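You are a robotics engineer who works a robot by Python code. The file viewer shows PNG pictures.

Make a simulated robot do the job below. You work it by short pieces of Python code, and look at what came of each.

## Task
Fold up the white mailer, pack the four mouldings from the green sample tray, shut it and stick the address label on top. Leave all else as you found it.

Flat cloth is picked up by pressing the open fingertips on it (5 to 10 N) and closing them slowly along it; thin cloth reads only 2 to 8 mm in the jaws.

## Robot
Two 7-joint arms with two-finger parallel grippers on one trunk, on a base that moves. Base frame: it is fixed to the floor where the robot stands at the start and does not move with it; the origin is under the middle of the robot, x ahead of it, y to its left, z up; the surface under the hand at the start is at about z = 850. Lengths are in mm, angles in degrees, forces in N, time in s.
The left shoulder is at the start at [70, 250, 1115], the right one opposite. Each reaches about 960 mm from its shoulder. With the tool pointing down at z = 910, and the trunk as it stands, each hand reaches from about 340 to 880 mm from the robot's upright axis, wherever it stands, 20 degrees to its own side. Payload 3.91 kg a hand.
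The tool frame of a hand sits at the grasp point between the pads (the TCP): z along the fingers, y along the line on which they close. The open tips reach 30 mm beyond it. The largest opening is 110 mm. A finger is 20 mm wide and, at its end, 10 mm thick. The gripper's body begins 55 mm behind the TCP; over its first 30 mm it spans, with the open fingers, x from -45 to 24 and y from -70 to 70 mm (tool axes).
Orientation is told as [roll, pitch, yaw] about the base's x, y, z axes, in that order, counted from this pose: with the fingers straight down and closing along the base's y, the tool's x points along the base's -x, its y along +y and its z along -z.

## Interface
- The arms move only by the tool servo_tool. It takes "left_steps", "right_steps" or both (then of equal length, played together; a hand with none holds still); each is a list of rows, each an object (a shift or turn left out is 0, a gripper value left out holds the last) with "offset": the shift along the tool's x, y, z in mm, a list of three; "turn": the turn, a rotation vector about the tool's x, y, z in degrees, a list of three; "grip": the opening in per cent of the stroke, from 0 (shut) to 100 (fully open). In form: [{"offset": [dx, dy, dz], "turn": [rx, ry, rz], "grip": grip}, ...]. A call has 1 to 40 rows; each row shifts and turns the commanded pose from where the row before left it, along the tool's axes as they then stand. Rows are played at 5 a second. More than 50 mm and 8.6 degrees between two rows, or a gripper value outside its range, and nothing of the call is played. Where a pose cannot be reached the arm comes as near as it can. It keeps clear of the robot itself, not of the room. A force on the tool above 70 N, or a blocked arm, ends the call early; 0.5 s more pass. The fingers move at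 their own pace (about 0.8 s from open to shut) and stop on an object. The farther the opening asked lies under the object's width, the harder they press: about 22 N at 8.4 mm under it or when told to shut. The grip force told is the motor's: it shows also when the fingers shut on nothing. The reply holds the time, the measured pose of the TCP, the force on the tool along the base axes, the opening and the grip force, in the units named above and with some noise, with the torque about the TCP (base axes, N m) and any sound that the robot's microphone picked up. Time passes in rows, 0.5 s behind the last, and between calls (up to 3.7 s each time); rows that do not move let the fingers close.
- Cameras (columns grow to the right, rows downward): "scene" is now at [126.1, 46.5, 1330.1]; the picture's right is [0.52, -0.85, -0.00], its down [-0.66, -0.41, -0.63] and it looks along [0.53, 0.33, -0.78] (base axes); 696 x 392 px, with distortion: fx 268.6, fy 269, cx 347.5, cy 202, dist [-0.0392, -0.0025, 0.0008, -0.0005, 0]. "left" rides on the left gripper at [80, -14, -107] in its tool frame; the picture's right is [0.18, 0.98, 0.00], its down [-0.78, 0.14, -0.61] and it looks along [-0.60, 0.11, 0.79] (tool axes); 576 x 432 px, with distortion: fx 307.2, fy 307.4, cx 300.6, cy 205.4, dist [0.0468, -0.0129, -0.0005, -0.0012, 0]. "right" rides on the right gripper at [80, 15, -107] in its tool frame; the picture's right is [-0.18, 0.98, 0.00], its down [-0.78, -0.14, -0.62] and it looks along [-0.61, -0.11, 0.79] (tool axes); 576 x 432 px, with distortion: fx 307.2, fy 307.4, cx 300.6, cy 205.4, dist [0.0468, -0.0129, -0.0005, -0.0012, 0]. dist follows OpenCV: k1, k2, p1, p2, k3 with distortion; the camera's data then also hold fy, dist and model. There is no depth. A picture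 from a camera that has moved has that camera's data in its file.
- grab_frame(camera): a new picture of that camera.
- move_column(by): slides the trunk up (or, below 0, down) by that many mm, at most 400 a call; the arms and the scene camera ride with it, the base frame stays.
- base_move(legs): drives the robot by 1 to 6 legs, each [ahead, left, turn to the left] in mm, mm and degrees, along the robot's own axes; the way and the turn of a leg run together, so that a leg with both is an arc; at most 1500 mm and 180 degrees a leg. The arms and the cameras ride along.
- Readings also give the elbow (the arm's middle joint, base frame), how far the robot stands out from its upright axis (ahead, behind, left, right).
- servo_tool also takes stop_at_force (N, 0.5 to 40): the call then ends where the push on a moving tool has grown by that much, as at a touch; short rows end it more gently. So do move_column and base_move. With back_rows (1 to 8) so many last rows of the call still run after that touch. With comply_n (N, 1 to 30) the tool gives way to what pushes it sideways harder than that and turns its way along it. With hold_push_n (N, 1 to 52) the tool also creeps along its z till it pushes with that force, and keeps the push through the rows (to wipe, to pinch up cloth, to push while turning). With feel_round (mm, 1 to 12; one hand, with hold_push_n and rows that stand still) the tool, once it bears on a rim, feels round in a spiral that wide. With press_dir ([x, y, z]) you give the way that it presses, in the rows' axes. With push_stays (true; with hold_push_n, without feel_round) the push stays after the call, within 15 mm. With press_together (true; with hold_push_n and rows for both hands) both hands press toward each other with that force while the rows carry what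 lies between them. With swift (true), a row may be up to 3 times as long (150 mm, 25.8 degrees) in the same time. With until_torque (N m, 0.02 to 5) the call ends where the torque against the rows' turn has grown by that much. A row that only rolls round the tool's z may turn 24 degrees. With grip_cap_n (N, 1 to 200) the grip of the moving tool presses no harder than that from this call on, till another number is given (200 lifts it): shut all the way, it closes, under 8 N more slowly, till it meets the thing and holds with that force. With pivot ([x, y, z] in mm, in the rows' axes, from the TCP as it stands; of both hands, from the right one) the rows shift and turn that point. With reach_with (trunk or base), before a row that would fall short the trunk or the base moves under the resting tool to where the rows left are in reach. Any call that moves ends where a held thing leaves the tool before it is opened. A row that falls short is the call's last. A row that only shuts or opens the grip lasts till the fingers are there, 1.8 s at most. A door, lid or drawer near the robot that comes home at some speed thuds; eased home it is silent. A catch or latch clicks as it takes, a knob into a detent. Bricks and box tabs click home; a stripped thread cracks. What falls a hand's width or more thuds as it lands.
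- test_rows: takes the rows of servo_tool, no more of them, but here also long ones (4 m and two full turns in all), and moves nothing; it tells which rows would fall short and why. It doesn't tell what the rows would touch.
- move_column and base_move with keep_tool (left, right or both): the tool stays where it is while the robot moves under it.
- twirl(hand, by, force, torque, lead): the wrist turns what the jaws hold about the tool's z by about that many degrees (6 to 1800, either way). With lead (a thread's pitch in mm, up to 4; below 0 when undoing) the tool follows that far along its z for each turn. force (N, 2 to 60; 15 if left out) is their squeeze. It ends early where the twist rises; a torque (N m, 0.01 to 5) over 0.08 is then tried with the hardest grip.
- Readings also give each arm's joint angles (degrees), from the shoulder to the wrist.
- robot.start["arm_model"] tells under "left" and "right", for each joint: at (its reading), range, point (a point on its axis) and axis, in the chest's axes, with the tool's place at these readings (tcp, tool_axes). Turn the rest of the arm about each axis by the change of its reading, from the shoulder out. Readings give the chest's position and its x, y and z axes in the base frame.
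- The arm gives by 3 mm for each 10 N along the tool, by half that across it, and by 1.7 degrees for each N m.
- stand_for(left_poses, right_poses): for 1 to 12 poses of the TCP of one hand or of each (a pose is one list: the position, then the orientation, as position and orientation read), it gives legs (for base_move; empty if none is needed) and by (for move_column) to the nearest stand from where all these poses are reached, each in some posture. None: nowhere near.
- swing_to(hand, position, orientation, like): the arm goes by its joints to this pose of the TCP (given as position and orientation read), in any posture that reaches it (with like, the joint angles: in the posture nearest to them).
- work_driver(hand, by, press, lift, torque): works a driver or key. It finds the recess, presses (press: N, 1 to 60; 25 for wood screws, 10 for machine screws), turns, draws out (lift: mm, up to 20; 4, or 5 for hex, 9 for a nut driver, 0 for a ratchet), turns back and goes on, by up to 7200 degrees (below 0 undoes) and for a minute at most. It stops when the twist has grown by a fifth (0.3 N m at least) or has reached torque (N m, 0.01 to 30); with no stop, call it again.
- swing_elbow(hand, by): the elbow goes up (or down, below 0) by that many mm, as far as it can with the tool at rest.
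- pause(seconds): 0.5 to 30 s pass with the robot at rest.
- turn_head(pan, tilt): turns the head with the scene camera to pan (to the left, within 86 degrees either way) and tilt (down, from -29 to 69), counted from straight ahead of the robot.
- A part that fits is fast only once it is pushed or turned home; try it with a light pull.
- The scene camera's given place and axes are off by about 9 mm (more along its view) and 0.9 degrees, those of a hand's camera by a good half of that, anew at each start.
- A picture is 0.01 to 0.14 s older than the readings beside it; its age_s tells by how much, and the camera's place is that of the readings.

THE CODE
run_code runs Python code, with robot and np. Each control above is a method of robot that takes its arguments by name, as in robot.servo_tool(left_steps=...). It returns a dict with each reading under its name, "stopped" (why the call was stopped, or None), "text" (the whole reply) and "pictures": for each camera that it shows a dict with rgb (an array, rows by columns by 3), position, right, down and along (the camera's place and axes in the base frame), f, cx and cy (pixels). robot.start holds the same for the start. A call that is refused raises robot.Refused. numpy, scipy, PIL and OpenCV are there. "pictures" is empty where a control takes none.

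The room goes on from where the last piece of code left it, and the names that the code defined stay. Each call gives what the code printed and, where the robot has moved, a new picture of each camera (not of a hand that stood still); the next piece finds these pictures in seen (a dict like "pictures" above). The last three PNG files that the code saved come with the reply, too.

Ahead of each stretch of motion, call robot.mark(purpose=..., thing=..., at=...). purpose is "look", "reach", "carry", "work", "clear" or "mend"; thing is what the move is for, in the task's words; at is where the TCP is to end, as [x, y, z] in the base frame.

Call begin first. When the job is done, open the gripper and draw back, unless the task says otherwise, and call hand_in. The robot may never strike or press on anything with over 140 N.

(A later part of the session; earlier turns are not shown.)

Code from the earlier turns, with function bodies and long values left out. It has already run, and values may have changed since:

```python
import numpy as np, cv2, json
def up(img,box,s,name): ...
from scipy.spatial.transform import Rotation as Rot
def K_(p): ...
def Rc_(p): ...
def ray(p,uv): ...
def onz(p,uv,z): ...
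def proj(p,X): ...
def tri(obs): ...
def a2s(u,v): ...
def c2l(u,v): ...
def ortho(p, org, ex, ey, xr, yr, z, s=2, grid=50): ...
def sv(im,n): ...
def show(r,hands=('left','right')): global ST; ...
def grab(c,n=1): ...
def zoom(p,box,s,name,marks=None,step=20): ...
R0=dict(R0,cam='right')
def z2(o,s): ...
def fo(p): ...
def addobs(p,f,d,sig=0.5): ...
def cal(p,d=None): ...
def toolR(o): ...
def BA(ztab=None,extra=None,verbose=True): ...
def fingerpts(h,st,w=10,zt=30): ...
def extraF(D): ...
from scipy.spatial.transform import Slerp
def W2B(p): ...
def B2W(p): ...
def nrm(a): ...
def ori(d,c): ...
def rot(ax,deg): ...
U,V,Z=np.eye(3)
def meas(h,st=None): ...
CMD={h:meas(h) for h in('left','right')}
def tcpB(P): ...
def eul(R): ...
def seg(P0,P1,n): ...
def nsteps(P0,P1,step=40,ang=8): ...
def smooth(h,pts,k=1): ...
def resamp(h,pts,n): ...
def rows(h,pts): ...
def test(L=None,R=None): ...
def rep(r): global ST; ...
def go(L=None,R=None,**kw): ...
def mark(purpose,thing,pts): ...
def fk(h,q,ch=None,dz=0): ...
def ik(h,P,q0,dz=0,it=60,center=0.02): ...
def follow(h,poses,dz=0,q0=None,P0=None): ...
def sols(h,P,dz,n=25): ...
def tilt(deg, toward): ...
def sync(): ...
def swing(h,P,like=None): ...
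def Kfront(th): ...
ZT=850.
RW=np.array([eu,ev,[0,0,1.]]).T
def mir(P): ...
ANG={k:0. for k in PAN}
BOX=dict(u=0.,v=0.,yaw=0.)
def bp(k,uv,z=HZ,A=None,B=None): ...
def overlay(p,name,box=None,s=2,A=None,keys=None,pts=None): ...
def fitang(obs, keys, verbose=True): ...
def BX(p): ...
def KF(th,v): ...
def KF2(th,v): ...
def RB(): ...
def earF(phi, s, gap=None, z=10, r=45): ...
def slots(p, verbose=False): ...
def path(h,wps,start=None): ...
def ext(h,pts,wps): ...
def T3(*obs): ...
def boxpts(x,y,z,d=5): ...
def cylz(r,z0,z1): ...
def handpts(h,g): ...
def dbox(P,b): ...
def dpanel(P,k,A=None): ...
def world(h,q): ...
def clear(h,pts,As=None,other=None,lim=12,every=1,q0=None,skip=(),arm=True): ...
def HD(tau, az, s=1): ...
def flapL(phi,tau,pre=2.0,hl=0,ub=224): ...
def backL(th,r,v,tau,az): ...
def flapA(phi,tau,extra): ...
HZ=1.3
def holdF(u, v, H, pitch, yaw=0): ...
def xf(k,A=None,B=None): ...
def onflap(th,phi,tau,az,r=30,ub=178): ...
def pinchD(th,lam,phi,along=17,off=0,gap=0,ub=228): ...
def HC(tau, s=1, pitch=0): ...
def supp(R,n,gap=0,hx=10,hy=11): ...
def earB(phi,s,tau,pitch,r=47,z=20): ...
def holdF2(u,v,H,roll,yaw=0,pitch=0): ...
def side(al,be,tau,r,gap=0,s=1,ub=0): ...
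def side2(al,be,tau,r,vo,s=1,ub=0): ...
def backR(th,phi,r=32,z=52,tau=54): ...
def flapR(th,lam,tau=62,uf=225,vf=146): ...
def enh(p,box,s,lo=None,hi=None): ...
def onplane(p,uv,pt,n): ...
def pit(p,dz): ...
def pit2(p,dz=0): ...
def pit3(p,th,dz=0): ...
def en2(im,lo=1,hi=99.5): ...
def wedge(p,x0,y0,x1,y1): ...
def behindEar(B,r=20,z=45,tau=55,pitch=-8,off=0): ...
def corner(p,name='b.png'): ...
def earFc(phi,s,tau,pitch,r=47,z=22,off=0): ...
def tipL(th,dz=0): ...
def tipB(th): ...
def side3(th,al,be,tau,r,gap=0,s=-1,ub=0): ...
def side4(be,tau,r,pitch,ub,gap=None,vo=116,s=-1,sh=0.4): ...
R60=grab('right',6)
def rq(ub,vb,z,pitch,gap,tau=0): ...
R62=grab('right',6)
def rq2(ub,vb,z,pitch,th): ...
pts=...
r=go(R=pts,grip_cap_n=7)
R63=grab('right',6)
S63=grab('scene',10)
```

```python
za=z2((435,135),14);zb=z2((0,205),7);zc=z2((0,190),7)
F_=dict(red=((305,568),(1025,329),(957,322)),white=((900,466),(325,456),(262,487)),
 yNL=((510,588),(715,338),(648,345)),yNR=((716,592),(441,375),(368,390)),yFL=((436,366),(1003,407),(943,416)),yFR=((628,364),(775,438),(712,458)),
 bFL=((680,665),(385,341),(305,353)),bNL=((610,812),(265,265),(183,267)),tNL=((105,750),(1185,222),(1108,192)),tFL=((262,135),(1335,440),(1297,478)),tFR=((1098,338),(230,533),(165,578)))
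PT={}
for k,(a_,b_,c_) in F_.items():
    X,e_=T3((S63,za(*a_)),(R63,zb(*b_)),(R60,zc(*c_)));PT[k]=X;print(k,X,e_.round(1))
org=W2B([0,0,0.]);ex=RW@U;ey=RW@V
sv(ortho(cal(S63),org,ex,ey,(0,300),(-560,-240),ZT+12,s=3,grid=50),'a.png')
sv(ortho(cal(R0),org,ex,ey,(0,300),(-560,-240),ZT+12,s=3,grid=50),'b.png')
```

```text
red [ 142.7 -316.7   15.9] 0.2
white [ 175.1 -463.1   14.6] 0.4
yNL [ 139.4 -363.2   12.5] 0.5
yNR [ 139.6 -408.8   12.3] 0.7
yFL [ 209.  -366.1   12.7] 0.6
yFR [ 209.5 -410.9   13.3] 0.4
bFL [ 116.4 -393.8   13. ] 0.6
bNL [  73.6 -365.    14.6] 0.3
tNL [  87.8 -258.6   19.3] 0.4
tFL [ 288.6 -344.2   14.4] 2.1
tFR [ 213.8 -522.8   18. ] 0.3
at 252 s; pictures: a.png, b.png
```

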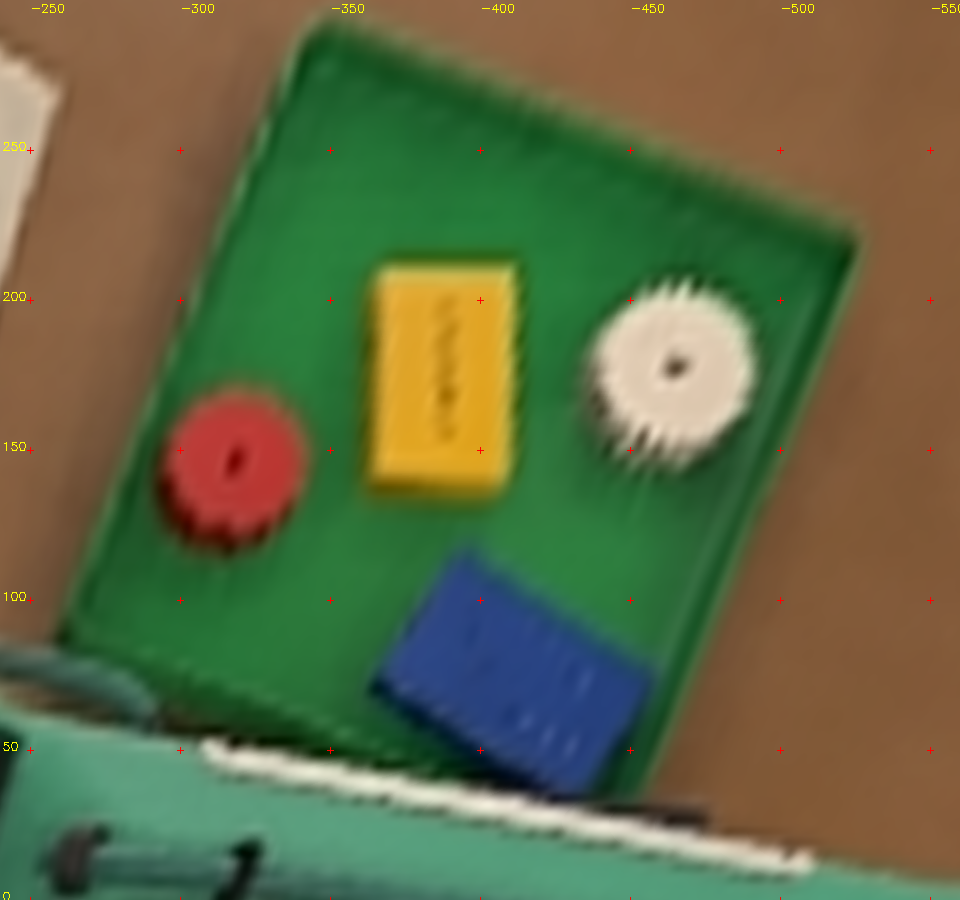

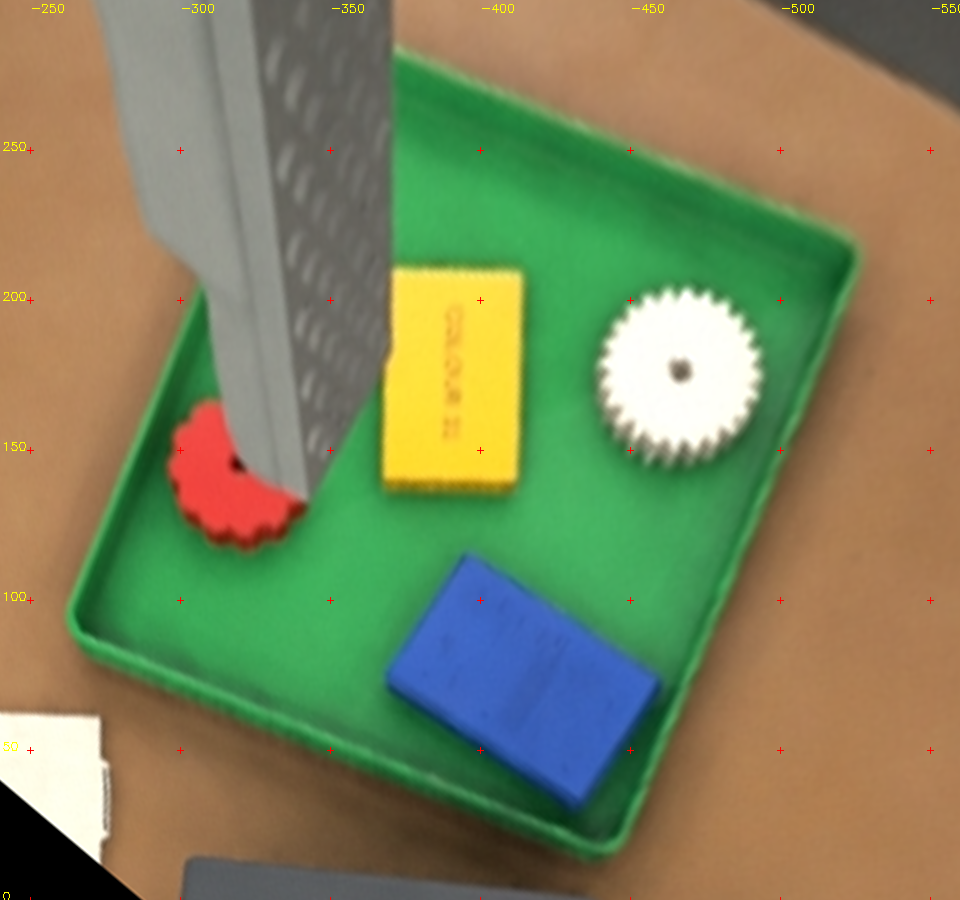

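```python
def zof(p,uv,xy):
    c=cal(p);zs_=np.arange(-5,20,.1);Q=proj(c,W2B(np.c_[np.tile(xy,(len(zs_),1)),zs_]));return zs_[np.argmin(np.linalg.norm(Q-np.array(uv),axis=1))]
print('floor',zof(R63,zb(718,296),PT['yNL'][:2]),zof(R60,zc(648,302),PT['yNL'][:2]),zof(R63,zb(447,326),PT['yNR'][:2]),zof(R63,zb(1003,368),PT['yFL'][:2]))
ANG.update(B=88,lid=-22,dL=17,dR=1)
def lidA(lam): return dict(ANG,lid=lam-ANG['B'])   # lam: lid's elevation from the far side, 180 = shut
def pinF(lam,phi,s,gap,gam=45,rad=105,dep=36,back=0,A=None):
    k='dL' if s>0 else 'dR';A=dict(A or lidA(lam));A[k]=phi;Rk,t=xf(k,A);er=Rk[:,0];ef=s*Rk[:,1]
    g_=np.radians(gam);d=-(np.cos(g_)*er+np.sin(g_)*ef)
    return (bp(k,(146.7+rad,s*(103+dep)),HZ,A)-back*d,ori(d,ef),gap/1.1)
def dn(yaw,lean=0):
    c=np.array([np.cos(np.radians(yaw)),np.sin(np.radians(yaw)),0]);return ori(tilt(lean,-c),c)
gy=64/1.1
pr=meas('right')[0];pl=meas('left')[0]
Rp=[(pr+[1.5,0,-6],HC(0,-1,35),0),(pr+[1.5,0,6],HC(0,-1,35),22/1.1),(pr+[0,0,24],HC(0,-1,32),28/1.1),(pr+[-3,0,52],HC(0,-1,26),32/1.1),(pr+[-4,-3,80],HC(0,-1,19),36/1.1)]
Lp=[(pl+[0,0,1],HC(0,1,34),0),(pl+[0,0,4],HC(0,1,34),22/1.1),(pl+[-1,0,22],HC(0,1,32),28/1.1),(pl+[-3,0,50],HC(0,1,26),32/1.1),(pl+[-4,3,78],HC(0,1,19),36/1.1)]
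Rp=ext('right',Rp,[(np.array([0,-175,118.]),HC(0,-1,10),45/1.1,40),(np.array([60,-285,118.]),dn(178,4),55/1.1,45),(np.array([145,-368,88.]),dn(178),gy,42),(np.array([172,-387,55.]),dn(178),gy,25)])
PW=pinF(66,17,1,40,back=55)
Lp=ext('left',Lp,[(np.array([-8,150,135.]),HD(18,60,1),40/1.1,35),(np.array([40,205,195.]),HD(36,10,1),40/1.1,35),PW+(25,)])
print(len(Rp),len(Lp));print(PW[0],PW[1].round(2))
clear('right',Rp,skip=('OR','SR','IR','eFR','eBR'),other=PW);clear('left',Lp,skip=('OL','SL','IL','eFL','eBL'),other=Rp[-1]);test(L=Lp,R=Rp)
```

```text
floor 6.3999999999999595 5.799999999999962 5.399999999999963 5.999999999999961
15 36
[ 91.4 160.5 216.8] [[-0.5  0.9 -0.1]
 [ 0.7  0.3 -0.7]
 [-0.6 -0.4 -0.7]]
0 [  -5. -124.   11.] q[ 54  38 -85 115  22 -80  82] m29 e0 
1 [  -5. -124.   23.] q[ 55  38 -84 116  23 -82  82] m28 e0 
2 [  -7. -124.   41.] q[ 57  38 -83 117  29 -84  80] m27 e0 
3 [ -10. -124.   69.] q[ 60  38 -80 117  40 -87  77] m27 e0 
4 [ -11. -127.   97.] q[ 64  37 -77 115  52 -91  74] m24 e0 
5 [  -5. -151.  107.] q[ 65  40 -75 113  59 -91  70] m24 e0 
6 [   0. -175.  118.] q[ 67  42 -74 111  65 -92  66] m23 e0 
7 [  20. -212.  118.] q[ 68  45 -73 106  68 -91  59] m24 e0 
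8 [  40. -248.  118.] q[ 68  46 -73 101  71 -90  53] m25 e0 
9 [  60. -285.  118.] q[ 69  48 -73  95  74 -90  47] m25 e0 
10 [  88. -313.  108.] q[ 70  46 -73  87  75 -89  40] m26 e0 
11 [ 117. -340.   98.] q[ 71  45 -74  78  75 -89  33] m26 e0 
12 [ 145. -368.   88.] q[ 72  42 -74  68  76 -88  26] m27 e0 
13 [ 158. -378.   72.] q[ 71  40 -75  62  76 -86  23] m29 e0 
14 [ 172. -387.   55.] q[ 71  37 -75  56  76 -85  19] m30 e0 
0 [-0. 98. 20.] q[ 56  34 -85 114  25 -82  82] m30 e0 
1 [-0. 98. 23.] q[ 56  34 -85 114  25 -82  82] m30 e0 
2 [-1. 98. 41.] q[ 58  34 -84 115  30 -84  80] m29 e0 
3 [-3. 98. 69.] q[ 61  34 -81 115  40 -87  78] m28 e0 
4 [ -4. 101.  97.] q[ 64  34 -78 113  51 -91  75] m24 e0 
5 [ -4. 104.  99.] q[ 65  36 -78 114  53 -88  67] m27 e0 
6 [ -5. 106. 101.] q[ 66  37 -79 114  55 -84  58] m30 e0 
7 [ -5. 109. 103.] q[ 67  39 -79 114  58 -81  50] m30 e0 
8 [ -5. 111. 105.] q[ 68  40 -79 114  61 -79  41] m30 e0 
9 [ -5. 114. 107.] q[ 68  42 -80 114  64 -76  31] m30 e0 
10 [ -5. 117. 109.] q[ 69  43 -80 113  67 -74  22] m31 e0 
11 [ -6. 119. 111.] q[ 70  43 -80 112  71 -73  12] m32 e0 
12 [ -6. 122. 113.] q[ 70  44 -80 111  74 -73   2] m33 e0 
13 [ -6. 124. 115.] q[ 71  44 -80 110  78 -73  -8] m34 e0 
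14 [ -6. 127. 117.] q[ 71  44 -80 108  82 -73 -18] m36 e0 
15 [ -6. 129. 119.] q[ 72  44 -80 106  85 -74 -27] m38 e0 
16 [ -7. 132. 121.] q[ 72  44 -80 105  88 -76 -37] m39 e0 
17 [ -7. 135. 123.] q[ 73  43 -80 103  90 -78 -46] m37 e0 
18 [ -7. 137. 125.] q[ 73  42 -80 101  92 -80 -54] m35 e0 
19 [ -7. 140. 127.] q[ 74  42 -81 100  94 -82 -63] m33 e0 
20 [ -7. 142. 129.] q[ 75  41 -81  98  96 -84 -71] m31 e0 
21 [ -8. 145. 131.] q[ 75  40 -81  97  97 -87 -79] m28 e0 
22 [ -8. 147. 133.] q[ 76  39 -82  95  97 -89 -87] m26 e0 
23 [ -8. 150. 135.] q[ 77  38 -83  94  98 -92 -94] m23 e0 
24 [ -1. 158. 144.] q[ 77  40 -81  93 100 -90 -91] m25 e0 
25 [  6. 166. 152.] q[ 76  42 -80  93 103 -88 -87] m27 e0 
26 [ 13. 174. 161.] q[ 76  43 -78  92 105 -87 -82] m28 e0 
27 [ 19. 181. 169.] q[ 76  45 -77  92 107 -85 -78] m30 e0 
28 [ 26. 189. 178.] q[ 75  47 -76  92 109 -82 -74] m33 e0 
29 [ 33. 197. 186.] q[ 74  49 -75  92 111 -80 -69] m35 e0 
30 [ 40. 205. 195.] q[ 74  51 -74  92 112 -77 -64] m38 e0 
31 [ 50. 196. 199.] q[ 74  49 -74  90 114 -77 -58] m38 e0 
32 [ 61. 187. 204.] q[ 75  48 -74  87 115 -77 -51] m38 e0 
33 [ 71. 178. 208.] q[ 75  46 -74  85 116 -77 -45] m38 e0 
34 [ 81. 169. 212.] q[ 76  45 -74  83 117 -76 -38] m39 e0 
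35 [ 91. 161. 217.] q[ 76  43 -74  81 118 -76 -32] m39 e0 
36 every row is in reach
at 252 s; pictures: scene
```

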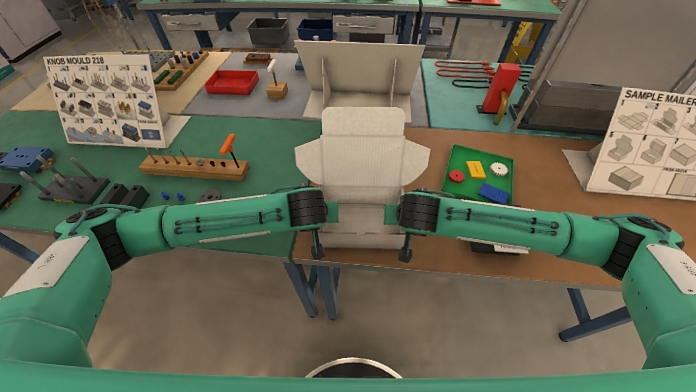

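```python
def curve(P0,ctrl,P1,n,g0=None,g1=None,ease=True,rot_rng=(0,1)):
    # Bezier from P0 through control points to P1, turning evenly on the way
    C=np.array([P0[0]]+[np.array(c,float) for c in ctrl]+[P1[0]]);sl=Slerp([0,1],Rot.from_matrix([P0[1],P1[1]]));out=[]
    g0=P0[2] if g0 is None else g0;g1=P1[2] if g1 is None else g1
    T=np.linspace(0,1,200);Q=[]
    for t in T:
        D=C.copy()
        while len(D)>1: D=(1-t)*D[:-1]+t*D[1:]
        Q.append(D[0])
    Q=np.array(Q);s=np.r_[0,np.cumsum(np.linalg.norm(np.diff(Q,axis=0),axis=1))];s/=s[-1]
    for i in range(1,n+1):
        f=i/n;fe=(0.75*f+0.25*(1-(1-f)**2)) if ease else f
        fr=np.clip((f-rot_rng[0])/(rot_rng[1]-rot_rng[0]),0,1)
        out.append((np.array([np.interp(fe,s,Q[:,k]) for k in range(3)]),sl([fr]).as_matrix()[0],g0 if f<0.4 else g1))
    return out
def steps(h,pts):
    P=[CMD[h]]+pts;d=[np.linalg.norm(tcpB(a)-tcpB(b)) for a,b in zip(P,P[1:])];a_=[np.degrees(Rot.from_matrix(a[1].T@b[1]).magnitude()) for a,b in zip(P,P[1:])]
    print(h,len(pts),'max step %.1f mm %.1f deg'%(max(d),max(a_)))
Lp=Lp[:5]+curve(Lp[4],[(-5,150,150),(40,225,215)],PW,15)
Rp=Rp[:5]+curve(Rp[4],[(-10,-200,135),(90,-340,130),(172,-387,100)],(np.array([173,-387.5,45.]),dn(178),gy),15,rot_rng=(0,.6))
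steps('left',Lp);steps('right',Rp)
clear('left',Lp[4:],skip=('OL','SL','IL','eFL','eBL'),other=Rp[-1],every=2);clear('right',Rp[4:],skip=('OR','SR','IR','eFR','eBR'),other=PW,every=2);test(L=Lp,R=Rp)
```

```text
left 20 max step 29.6 mm 7.0 deg
right 20 max step 29.8 mm 7.0 deg
0 [ -4. 101.  97.] q[ 64  34 -78 113  51 -91  75] m24 e0 
2 [ -2. 124. 121.] q[ 65  40 -75 116  57 -84  63] m28 e0 
4 [  5. 145. 143.] q[ 66  46 -72 116  65 -77  50] m28 e0 
6 [ 15. 163. 163.] q[ 67  50 -70 113  75 -72  35] m31 e0 
8 [ 29. 178. 183.] q[ 67  52 -67 109  85 -70  19] m35 e0 
10 [ 47. 185. 200.] q[ 67  52 -65 102  95 -72   3] m42 e0 
12 [ 67. 181. 211.] q[ 68  48 -63  94 103 -75 -11] m40 e0 
14 [ 85. 168. 216.] q[ 68  43 -61  85 108 -79 -23] m36 e0 
15 [ 91. 161. 217.] q[ 68  41 -61  81 110 -82 -29] m33 e0 
0 [ -11. -127.   97.] q[ 63  37 -77 115  51 -91  74] m24 e0 
2 [   3. -180.  115.] q[ 66  43 -74 113  60 -90  67] m25 e0 
4 [  28. -229.  121.] q[ 68  47 -73 107  67 -89  58] m26 e0 
6 [  57. -272.  121.] q[ 69  48 -73  98  72 -89  49] m26 e0 
8 [  87. -310.  116.] q[ 71  46 -74  87  76 -90  40] m25 e0 
10 [ 118. -342.  106.] q[ 72  44 -75  77  77 -90  32] m25 e0 
12 [ 147. -368.   90.] q[ 73  42 -75  67  77 -88  26] m27 e0 
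14 [ 169. -385.   63.] q[ 72  38 -76  58  77 -85  20] m30 e0 
15 [ 173. -388.   45.] q[ 71  37 -76  55  76 -83  19] m32 e0 fing-tray 21
20 every row is in reach
at 252 s; pictures: scene
```

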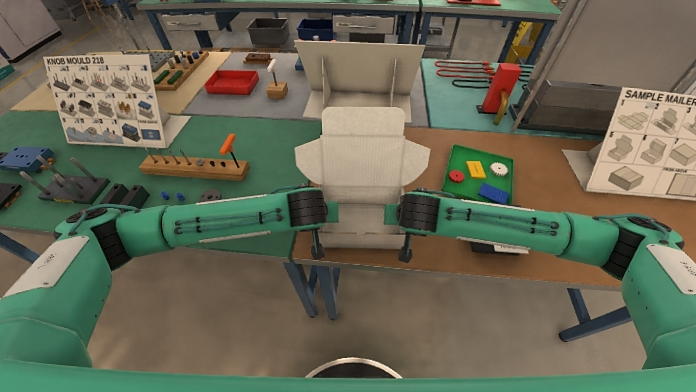

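```python
o=23/1.1
R1_=[(pr+[1.5,0,-7],HC(0,-1,35),o),(pr+[1.5,0,2],HC(0,-1,35),o),(pr+[1,0,9],HC(0,-1,34),o),(Rp[2][0],Rp[2][1],o),(Rp[3][0],Rp[3][1],30/1.1),Rp[4]]
L1_=[(pl+[0,0,0.5],HC(0,1,34),o),(pl+[0,0,2],HC(0,1,34),o),(pl+[0,0,8],HC(0,1,34),o),(Lp[2][0],Lp[2][1],o),(Lp[3][0],Lp[3][1],30/1.1),Lp[4]]
mark('clear','the folded mailer',R1_)
r=go(L=L1_,R=R1_,grip_cap_n=200)
mark('reach','yellow moulding',Rp)
r=go(L=Lp[5:],R=Rp[5:])
R64=grab('right',4);S64=grab('scene',6);L64=grab('left',4)
ob=slots(S64,True)
overlay(S64,'a.png',(280,95,480,275),6)
yc=np.array([PT[k] for k in('yNL','yNR','yFR','yFL')])
zoom(R64,(100,0,500,260),3,'b.png',marks=proj(cal(R64),W2B(np.vstack([yc,PT['red'],PT['white']]))))
```

```text
t 254.4 stopped: None
  left tip [ -5.2 100.1  96.3] err [-1.  -1.2 -0.5] 0.3deg F [-0.4 -0.  -0.1] gap 36.3 gf 0.1 q [ 64  34 -77 115  51 -92  75]
  right tip [ -11.6 -127.1   94.7] err [-1.  -0.4 -2.3] 0.2deg F [-0.   1.2  0.4] gap 35.5 gf 0.1 q [ 63  38 -76 117  51 -92  74]
  > left joints allow a turn about the tool's z of: [270.0, -130.0]
  > right joints allow a turn about the tool's z of: [130.0, -270.0]
t 258.5 stopped: None
  left tip [ 90.2 158.5 216.5] err [-1.2 -2.  -0.3] 0.2deg F [-0.3 -0.1  0.8] gap 40.3 gf 0.1 q [ 66  41 -58  83 108 -83 -27]
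  right tip [ 172.8 -389.6   43.3] err [-0.2 -2.1 -1.7] 0.2deg F [-0.5  0.8  0.1] gap 63.8 gf 0.0 q [ 68  38 -71  58  73 -85  19]
  > left joints allow a turn about the tool's z of: [140.0, -210.0]
  > right joints allow a turn about the tool's z of: [160.0, -190.0]
at 259 s; pictures: scene, right, left, a.png, b.png
```

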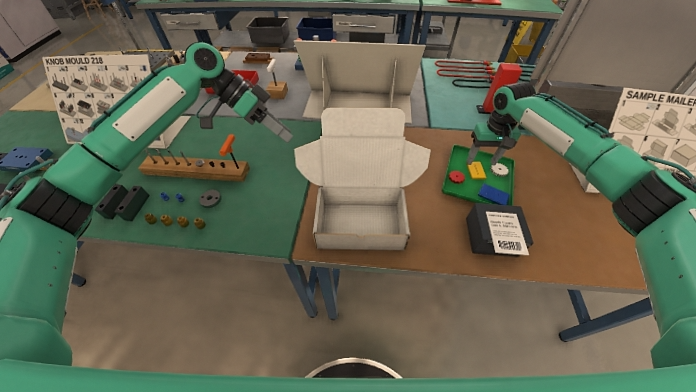

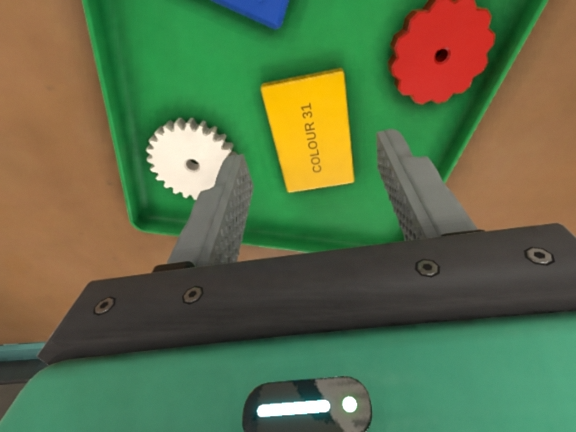

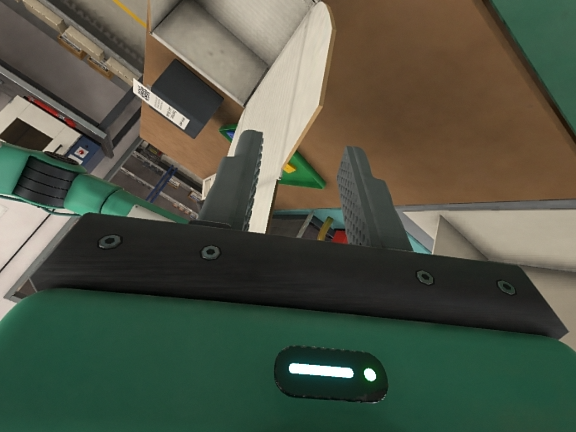

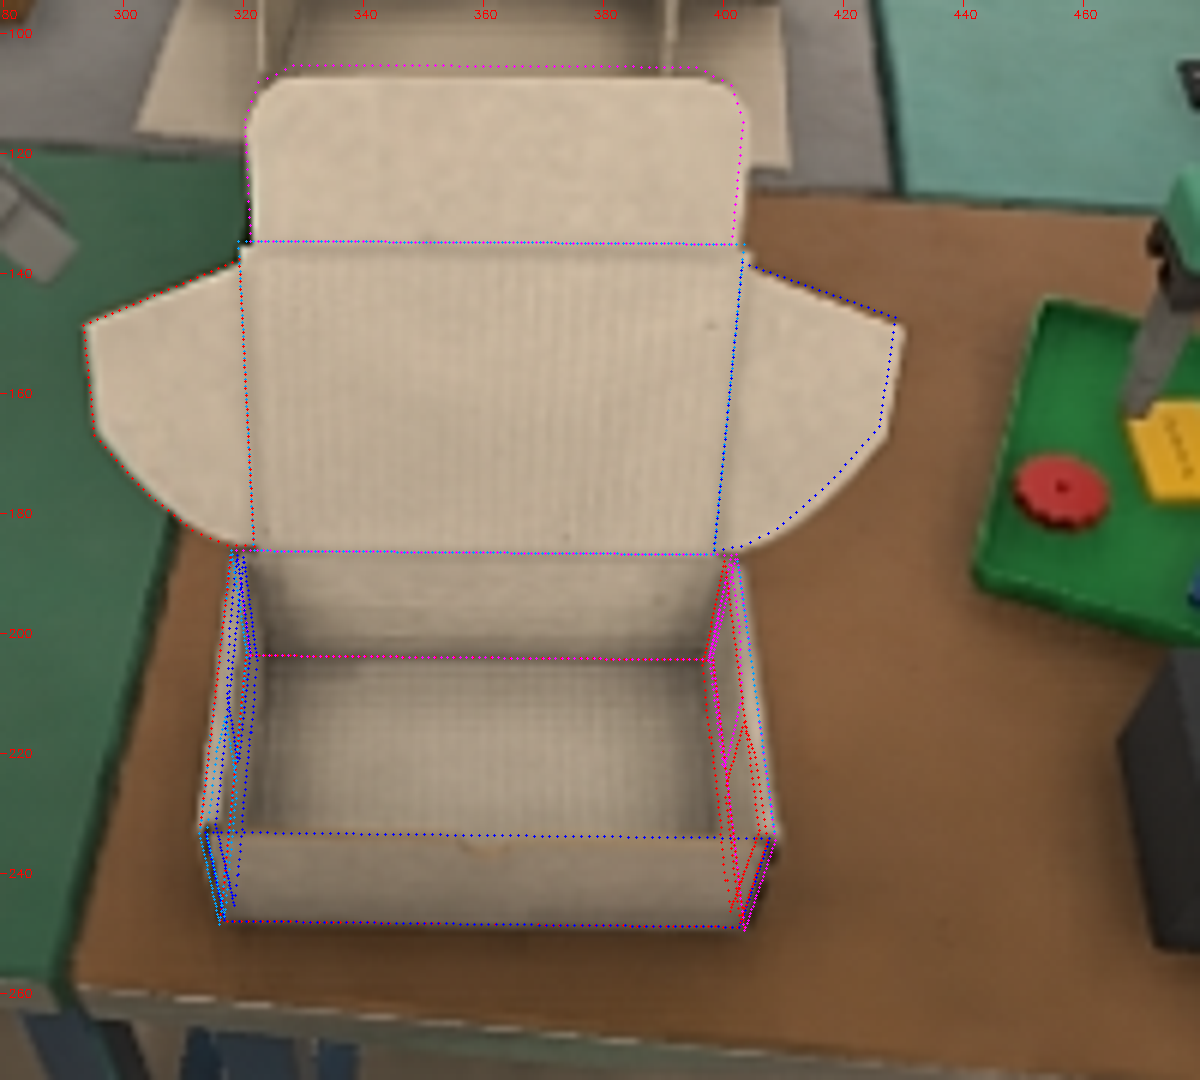

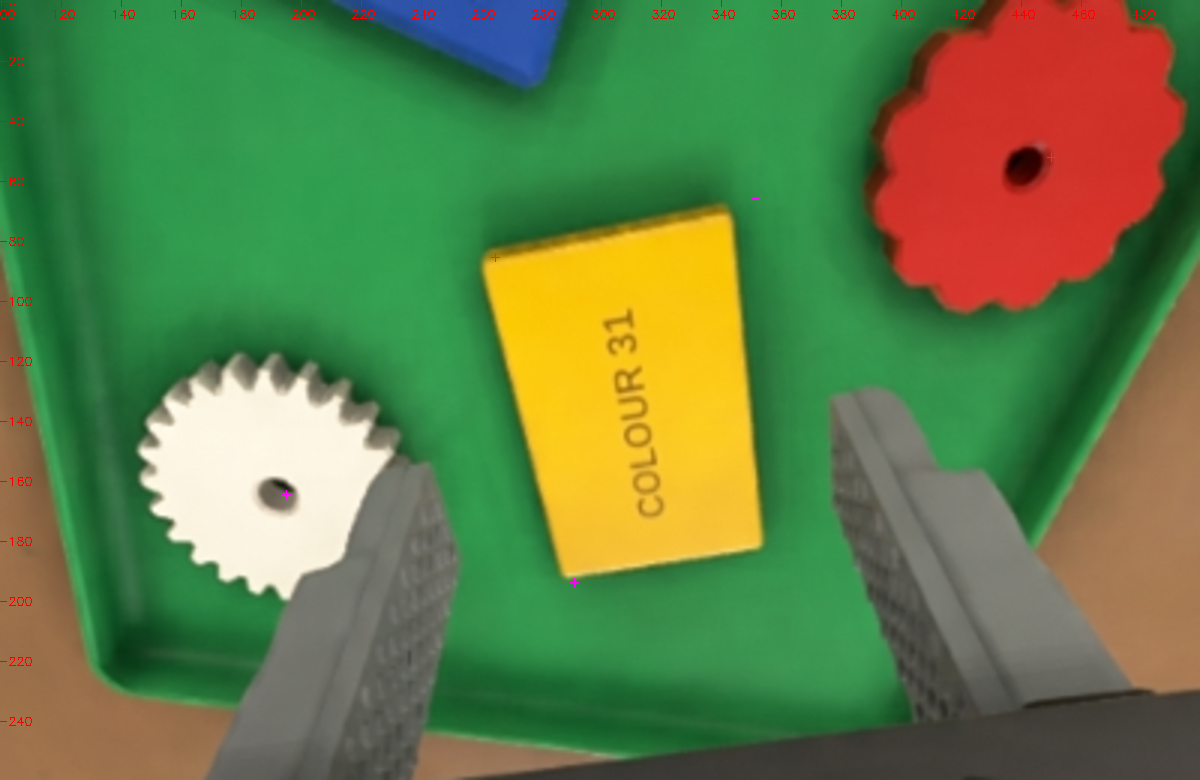

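```python
zq=z2((100,0),3);c=cal(R64)
yq=np.array([B2W(onz(c,[zq(*p_)],ZT+12.5))[0] for p_ in[(731,210),(482,262),(563,579),(764,547)]]);print(yq)
for k,p_,z_ in(('red',(1025,166),15.7),('white',(277,495),14.6),('bFL',(535,88),13.5)): print(k,B2W(onz(c,[zq(*p_)],ZT+z_))[0],PT[k])
print(T3((R64,zq(277,495)),(R60,zc(262,487))),T3((R64,zq(1025,166)),(R60,zc(957,322))),T3((R64,zq(731,210)),(R60,zc(648,345))))
Y=yq.mean(0);d=(yq[3]+yq[2]-yq[0]-yq[1]);yy=np.degrees(np.arctan2(d[1],d[0]));print(Y,yy)
off=meas('right')[0]-CMD['right'][0];Ry=dn(180+yy)
pts=[(np.r_[Y[:2]-off[:2],28],Ry,58/1.1),(np.r_[Y[:2]-off[:2],17],Ry,58/1.1)]+[(np.r_[Y[:2]-off[:2],z_],Ry,58/1.1) for z_ in(14,11.5,9.5,7.5,5.5,3.5)]
mark('reach','yellow moulding',pts[:6])
r=go(R=pts[:2]);r=go(R=pts[2:],stop_at_force=3)
```

```text
[[ 140.4 -367.4   12.5]
 [ 139.8 -411.2   12.5]
 [ 208.7 -413.3   12.5]
 [ 209.6 -368.9   12.5]]
red [ 143.2 -320.6   15.7] [ 142.7 -316.7   15.9]
white [ 174.9 -464.9   14.6] [ 175.1 -463.1   14.6]
bFL [ 116.1 -395.3   13.5] [ 116.4 -393.8   13. ]
(array([ 175.7, -464.9,   13.9]), np.float64(1.0)) (array([ 144.4, -319.3,   14.5]), np.float64(1.8)) (array([ 141.5, -366.6,   11.1]), np.float64(1.6))
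[ 174.6 -390.2   12.5] -1.4483456088987845
t 259.4 stopped: None
  left tip [ 90.4 158.3 216.7] err [-1.1 -2.2 -0.1] 0.2deg F [0.1 0.3 0.4] gap 40.3 gf 0.1 q [ 66  41 -58  83 108 -83 -27]
  right tip [ 173.6 -389.3   15.7] err [-1.1 -1.1 -1.3] 0.1deg F [-0.1  0.4  0.6] gap 57.8 gf 0.0 q [ 66  37 -71  55  72 -83  17]
  > right joints allow a turn about the tool's z of: [160.0, -190.0]
t 260.8 stopped: None
  left tip [ 90.3 158.4 216.6] err [-1.1 -2.1 -0.2] 0.2deg F [0.3 0.2 0.2] gap 40.3 gf 0.1 q [ 66  41 -58  83 108 -83 -27]
  right tip [ 174.8 -388.8    3.7] err [ 0.  -0.6  0.2] 0.1deg F [ 0.2 -1.5  2.2] gap 57.6 gf 0.2 q [ 66  36 -71  54  72 -82  17]
  > right joints allow a turn about the tool's z of: [160.0, -190.0]
at 261 s; pictures: scene, right
```

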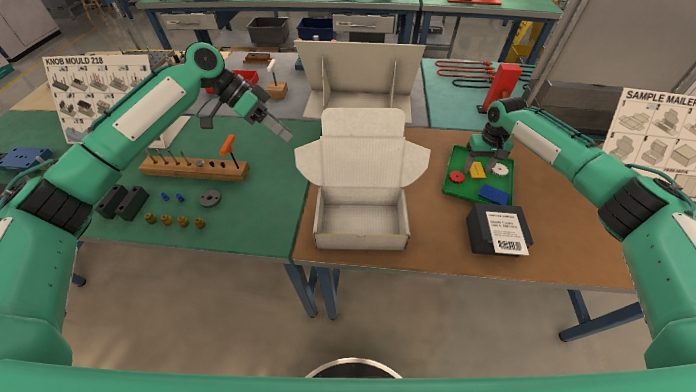

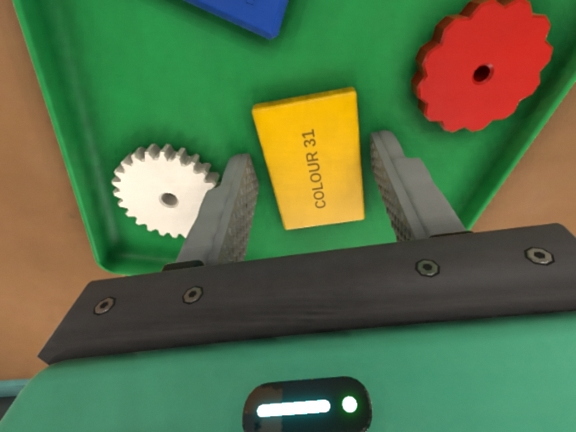

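```python
ANG['lid']=-20.5;BOX['v']=-13.0;BOX['u']=-25.3
p0,R0_=CMD['right'];pg=p0+[0,0,1.6]
pts=[(pg,R0_,50/1.1),(pg,R0_,0),(pg,R0_,0)]
mark('reach','yellow moulding',pts)
r=go(R=pts)
def carry(tgt,Rt,ctrl,n,g=0):
    p0,R0_=CMD['right'];up1=(p0+[0,0,12],R0_,g);up2=(p0+[0,0,38],R0_,g)
    top=(tgt+[0,0,62],Rt,g)
    return [up1,up2]+curve(up2,ctrl,top,n,rot_rng=(0.05,.85),ease=False)+[(tgt+[0,0,30],Rt,g),(tgt+[0,0,9],Rt,g),(tgt,Rt,g)]
tg=BX([-16,-7,5.0]);Rt=HC(0,-1,0)
pts=carry(tg,Rt,[(150,-370,150),(-30,-230,150),tg+[0,0,170]],14)
steps('right',pts);clear('right',[(p[0],p[1],42) for p in pts],every=1);test(R=pts)
```

```text
t 261.7 stopped: None
  left tip [ 90.4 158.5 216.5] err [-1.  -2.  -0.3] 0.2deg F [ 0.   0.7 -0.4] gap 40.3 gf 0.0 q [ 66  41 -58  83 108 -83 -27]
  right tip [ 175.3 -388.8    4.1] err [ 0.6 -0.6 -1. ] 0.2deg F [-0.3  0.7  0.7] gap 44.2 gf 22.1 q [ 66  36 -71  53  72 -82  16]
  > left_mean force: [0.12, -0.19, 0.41]
  > right_mean force: [-0.71, 0.2, 0.82]
  > right joints allow a turn about the tool's z of: [160.0, -190.0]
right 19 max step 36.3 mm 0.0 deg
0 [ 175. -388.   17.] q[ 67  36 -71  54  72 -83  17] m32 e0 fing-tray 0
1 [ 175. -388.   43.] q[ 68  37 -71  56  72 -85  18] m30 e0 fing-tray 19
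2 [ 161. -377.   74.] q[ 69  40 -70  63  73 -88  22] m27 e0 
3 [ 140. -359.   97.] q[ 70  42 -70  71  74 -91  27] m24 e0 
4 [ 117. -336.  113.] q[ 70  44 -70  79  75 -93  33] m22 e0 
5 [  94. -310.  125.] q[ 70  45 -70  85  76 -94  38] m21 e0 
6 [  72. -282.  133.] q[ 70  45 -71  91  76 -95  44] m20 e0 
7 [  51. -253.  139.] q[ 71  44 -71  96  77 -96  49] m19 e0 
8 [  32. -222.  143.] q[ 71  43 -72 100  77 -97  55] m18 e0 
9 [  14. -191.  145.] q[ 71  41 -73 103  77 -97  60] m18 e0 
10 [  -2. -158.  145.] q[ 72  38 -74 105  77 -98  65] m17 e0 
11 [ -15. -124.  143.] q[ 72  34 -76 106  77 -98  70] m17 e0 
12 [-27. -90. 136.] q[ 72  31 -78 106  76 -97  74] m18 e0 
13 [-35. -57. 124.] q[ 72  27 -79 105  75 -96  77] m19 e0 
14 [-40. -30. 101.] q[ 71  23 -82 103  73 -95  79] m20 e0 
15 [-41. -20.  67.] q[ 69  22 -84 101  70 -92  79] m23 e0 
16 [-41. -20.  35.] q[ 67  21 -86  99  68 -89  78] m26 e0 
17 [-41. -20.  14.] q[ 66  21 -87  98  67 -87  77] m28 e0 
18 [-41. -20.   5.] q[ 65  21 -88  97  66 -86  77] m29 e0 
19 every row is in reach
at 262 s; pictures: scene, right
```

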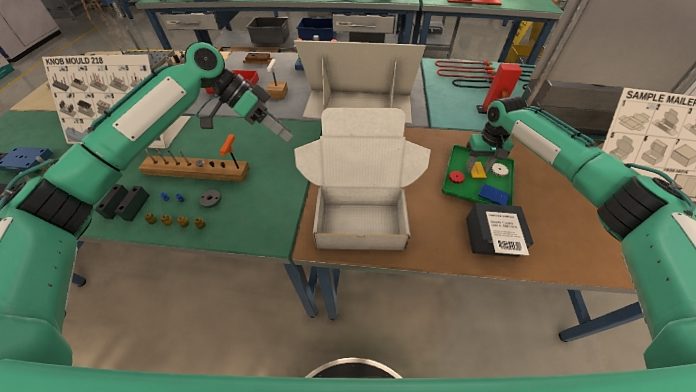

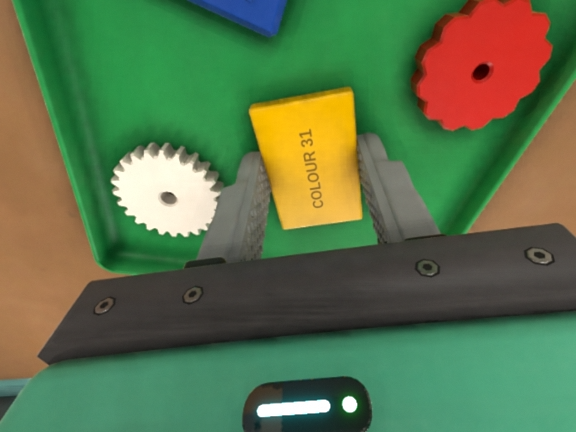

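```python
tg=BX([-16,-7,4.2])
pts=carry(tg,Rt,[(150,-370,115),(-30,-230,115),tg+[0,0,150]],13)
steps('right',pts);print([p[0].round().astype(int).tolist() for p in pts])
mark('carry','yellow moulding',pts)
r=go(R=pts)
```

```text
right 18 max step 37.0 mm 0.0 deg
[[175, -388, 17], [175, -388, 43], [155, -372, 69], [131, -350, 85], [106, -324, 95], [83, -296, 103], [61, -267, 109], [40, -237, 114], [22, -205, 118], [5, -172, 120], [-10, -138, 120], [-23, -103, 119], [-33, -68, 113], [-40, -35, 98], [-41, -20, 66], [-41, -20, 34], [-41, -20, 13], [-41, -20, 4]]
t 266.3 stopped: None
  left tip [ 89.9 159.6 216.9] err [-1.5 -0.9  0.1] 0.1deg F [-0.1 -0.4 -1. ] gap 40.3 gf 0.1 q [ 67  41 -59  83 109 -82 -27]
  right tip [-42.5 -20.6   2.1] err [-1.1 -0.9 -2.1] 0.3deg F [ 0.3 -0.1 -0.7] gap 44.2 gf 22.4 q [ 60  21 -81  98  62 -91  76]
  > right joints allow a turn about the tool's z of: [120.0, -250.0]
at 266 s; pictures: scene, right
```

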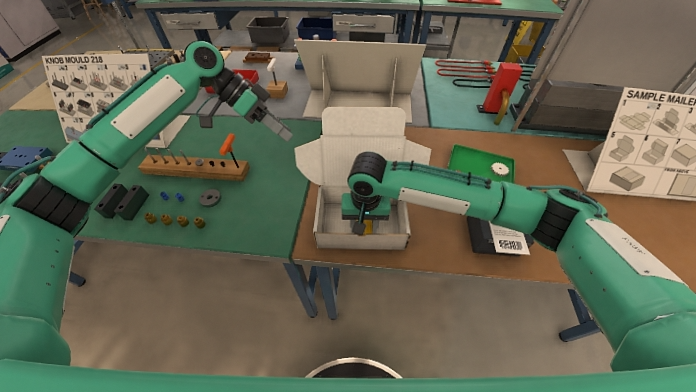

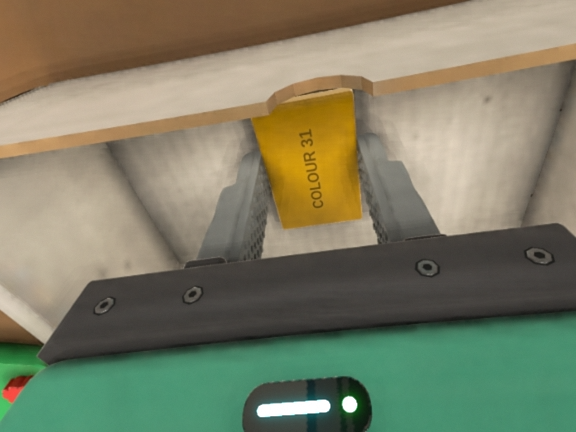

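```python
def leave(gap):
    p0,R0_=CMD['right'];g=gap/1.1
    return [(p0,R0_,g),(p0+[0,0,5],R0_,g),(p0+[0,0,28],R0_,g),(p0+[0,0,60],R0_,g)]
a_=nrm([-42.3,-64.7,0]);cl=np.array([-a_[1],a_[0],0]);Bc=np.array([73.8,-413.3,0]);Rb=dn(np.degrees(np.arctan2(a_[1],a_[0])))
lv=leave(54);hov=(Bc-18*a_+1.5*cl+[1,1,42],Rb,59/1.1)
pts=curve(lv[-1],[lv[-1][0]+[0,0,90],(-30,-230,115),hov[0]+[0,15,85]],hov,13,rot_rng=(.15,.9))
steps('right',lv+pts);clear('right',pts,every=2);test(R=lv+pts)
mark('clear','yellow moulding',lv);r=go(R=lv)
mark('reach','blue moulding',[(hov[0]-[0,0,36],Rb,0)]);r=go(R=pts)
R65=grab('right',5);S65=grab('scene',4)
sv(ortho(cal(R65),org,ex,ey,(0,160),(-500,-330),ZT+13.5,s=6,grid=10),'a.png');zoom(S65,(300,175,420,255),8,'b.png')
```

```text
right 17 max step 41.5 mm 5.9 deg
0 [-39. -40. 100.] q[ 67  24 -76 104  70 -98  77] m17 e0 
2 [ -25. -117.  120.] q[ 69  34 -76 107  74 -97  64] m18 e0 
4 [  -5. -191.  121.] q[ 71  43 -76 106  77 -94  44] m21 e0 
6 [  19. -258.  116.] q[ 72  49 -77 101  78 -91  22] m24 e0 
8 [  46. -318.  104.] q[ 72  52 -78  95  79 -88   1] m27 e0 
10 [  71. -368.   84.] q[ 72  53 -79  86  79 -85 -20] m30 e0 
12 [  86. -398.   42.] q[ 69  52 -81  79  79 -81 -30] m34 e0 fing-tray 18
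17 every row is in reach
t 267.8 stopped: None
  left tip [ 89.6 159.7 217. ] err [-1.8 -0.8  0.2] 0.2deg F [-0.6 -0.1  0.2] gap 40.3 gf 0.1 q [ 67  41 -59  83 109 -82 -27]
  right tip [-43.5 -21.1  64. ] err [-2.1 -1.4 -0.2] 0.3deg F [-1.2 -0.   1. ] gap 53.9 gf 0.0 q [ 64  21 -78 102  66 -97  77]
  > right joints allow a turn about the tool's z of: [100.0, -250.0]
t 271.4 stopped: None
  left tip [ 90.1 158.1 215.8] err [-1.3 -2.4 -1. ] 0.2deg F [-0.3  0.7 -0.3] gap 40.3 gf 0.1 q [ 67  41 -59  83 109 -82 -27]
  right tip [  84.4 -398.9   41.4] err [-1.5 -0.8 -0.6] 0.2deg F [-0.4 -0.6  0.1] gap 58.8 gf 0.1 q [ 65  52 -75  81  76 -83 -30]
  > right joints allow a turn about the tool's z of: [200.0, -140.0]
at 271 s; pictures: scene, right, a.png, b.png
```

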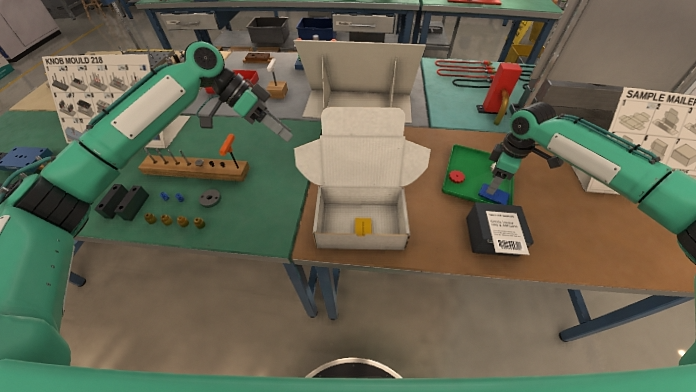

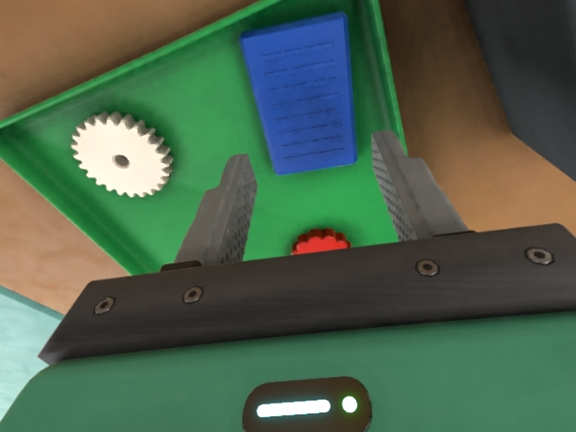

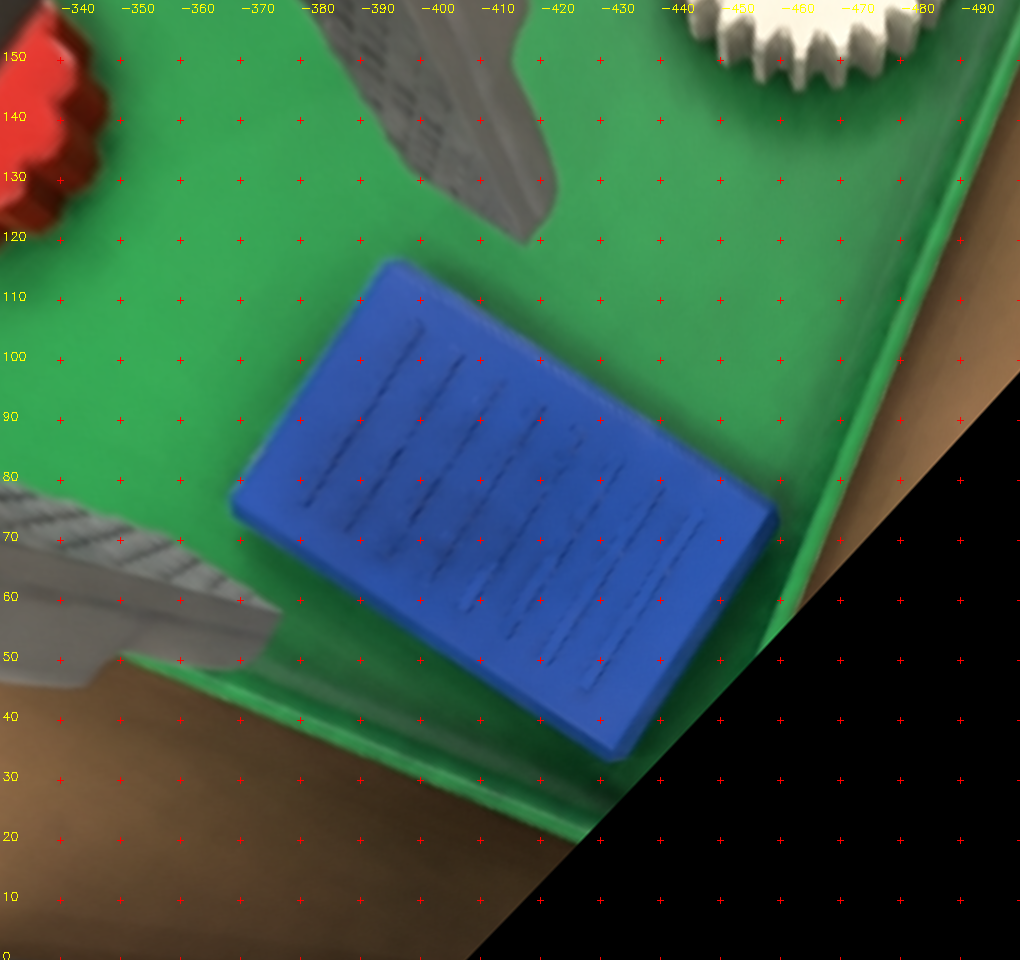

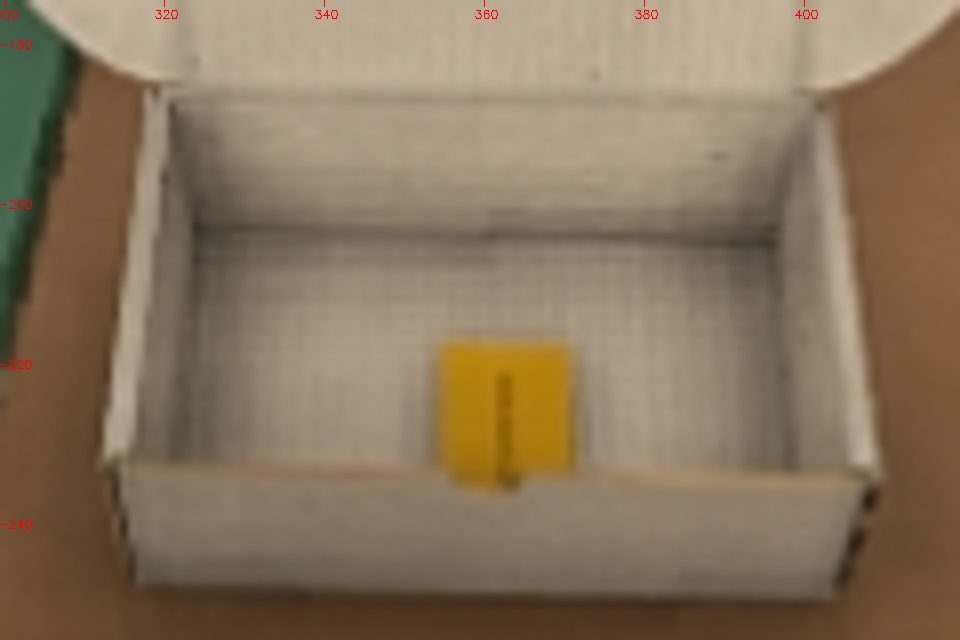

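```python
off=meas('right')[0]-CMD['right'][0];g_=np.array([85.5,-399.8,0])-off*[1,1,0]
pts=[(g_+[0,0,z_],Rb,59/1.1) for z_ in(24,12,6.8)]+[(g_+[-.8,.5,6.8],Rb,0)]*3
mark('reach','blue moulding',pts);r=go(R=pts)
tg=BX([18,56,5.5]);Rt=HC(0,-1,0)
pts=carry(tg,Rt,[(80,-380,125),(-30,-200,115),tg+[-8,0,160]],14)
steps('right',pts);clear('right',[(p[0],p[1],46) for p in pts],every=1);test(R=pts)
```

```text
t 273.3 stopped: None
  left tip [ 90.1 158.1 215.8] err [-1.3 -2.4 -1. ] 0.2deg F [ 0.  -0.1  0.8] gap 40.3 gf 0.1 q [ 67  41 -59  83 109 -82 -27]
  right tip [  85.  -397.4    6.7] err [-1.2  1.1 -0.1] 0.1deg F [-0.6  0.2 -0.3] gap 51.2 gf 22.0 q [ 63  50 -75  78  74 -80 -30]
  > left_mean force: [-0.8, -0.41, -0.1]
  > right_mean force: [0.22, -0.19, 0.44]
  > right joints allow a turn about the tool's z of: [270.0, -140.0]
right 19 max step 36.2 mm 5.2 deg
0 [  86. -398.   19.] q[ 64  50 -75  78  75 -81 -30] m34 e0 fing-tray 0
1 [  86. -398.   45.] q[ 66  51 -74  80  76 -84 -30] m31 e0 fing-tray 21
2 [  77. -380.   74.] q[ 67  52 -74  84  76 -87 -25] m28 e0 
3 [  64. -351.   91.] q[ 68  52 -74  89  77 -89 -15] m26 e0 
4 [  51. -319.  101.] q[ 69  51 -74  94  77 -91  -4] m24 e0 
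5 [  39. -286.  109.] q[ 69  49 -74  97  76 -92   6] m23 e0 
6 [  28. -252.  115.] q[ 70  46 -74 100  76 -93  16] m22 e0 
7 [  19. -217.  119.] q[ 70  43 -75 102  76 -94  26] m21 e0 
8 [  10. -182.  123.] q[ 71  40 -75 103  76 -95  36] m20 e0 
9 [   3. -147.  125.] q[ 71  36 -76 103  76 -96  45] m19 e0 
10 [  -3. -111.  126.] q[ 72  32 -77 103  75 -97  54] m18 e0 
11 [ -7. -75. 126.] q[ 72  27 -78 101  75 -97  62] m18 e0 
12 [-10. -39. 123.] q[ 72  23 -79  99  74 -97  70] m18 e0 
13 [-11.  -4. 116.] q[ 72  18 -80  96  74 -96  76] m19 e0 
14 [-9. 28. 99.] q[ 72  14 -82  92  72 -95  77] m20 e0 
15 [-6. 43. 68.] q[ 70  12 -84  89  70 -92  76] m23 e0 
16 [-6. 43. 36.] q[ 68  11 -86  87  69 -89  75] m26 e0 
17 [-6. 43. 14.] q[ 67  11 -87  85  68 -87  75] m28 e0 
18 [-6. 43.  6.] q[ 67  11 -87  85  67 -86  75] m29 e0 
19 every row is in reach
at 273 s; pictures: scene, right
```

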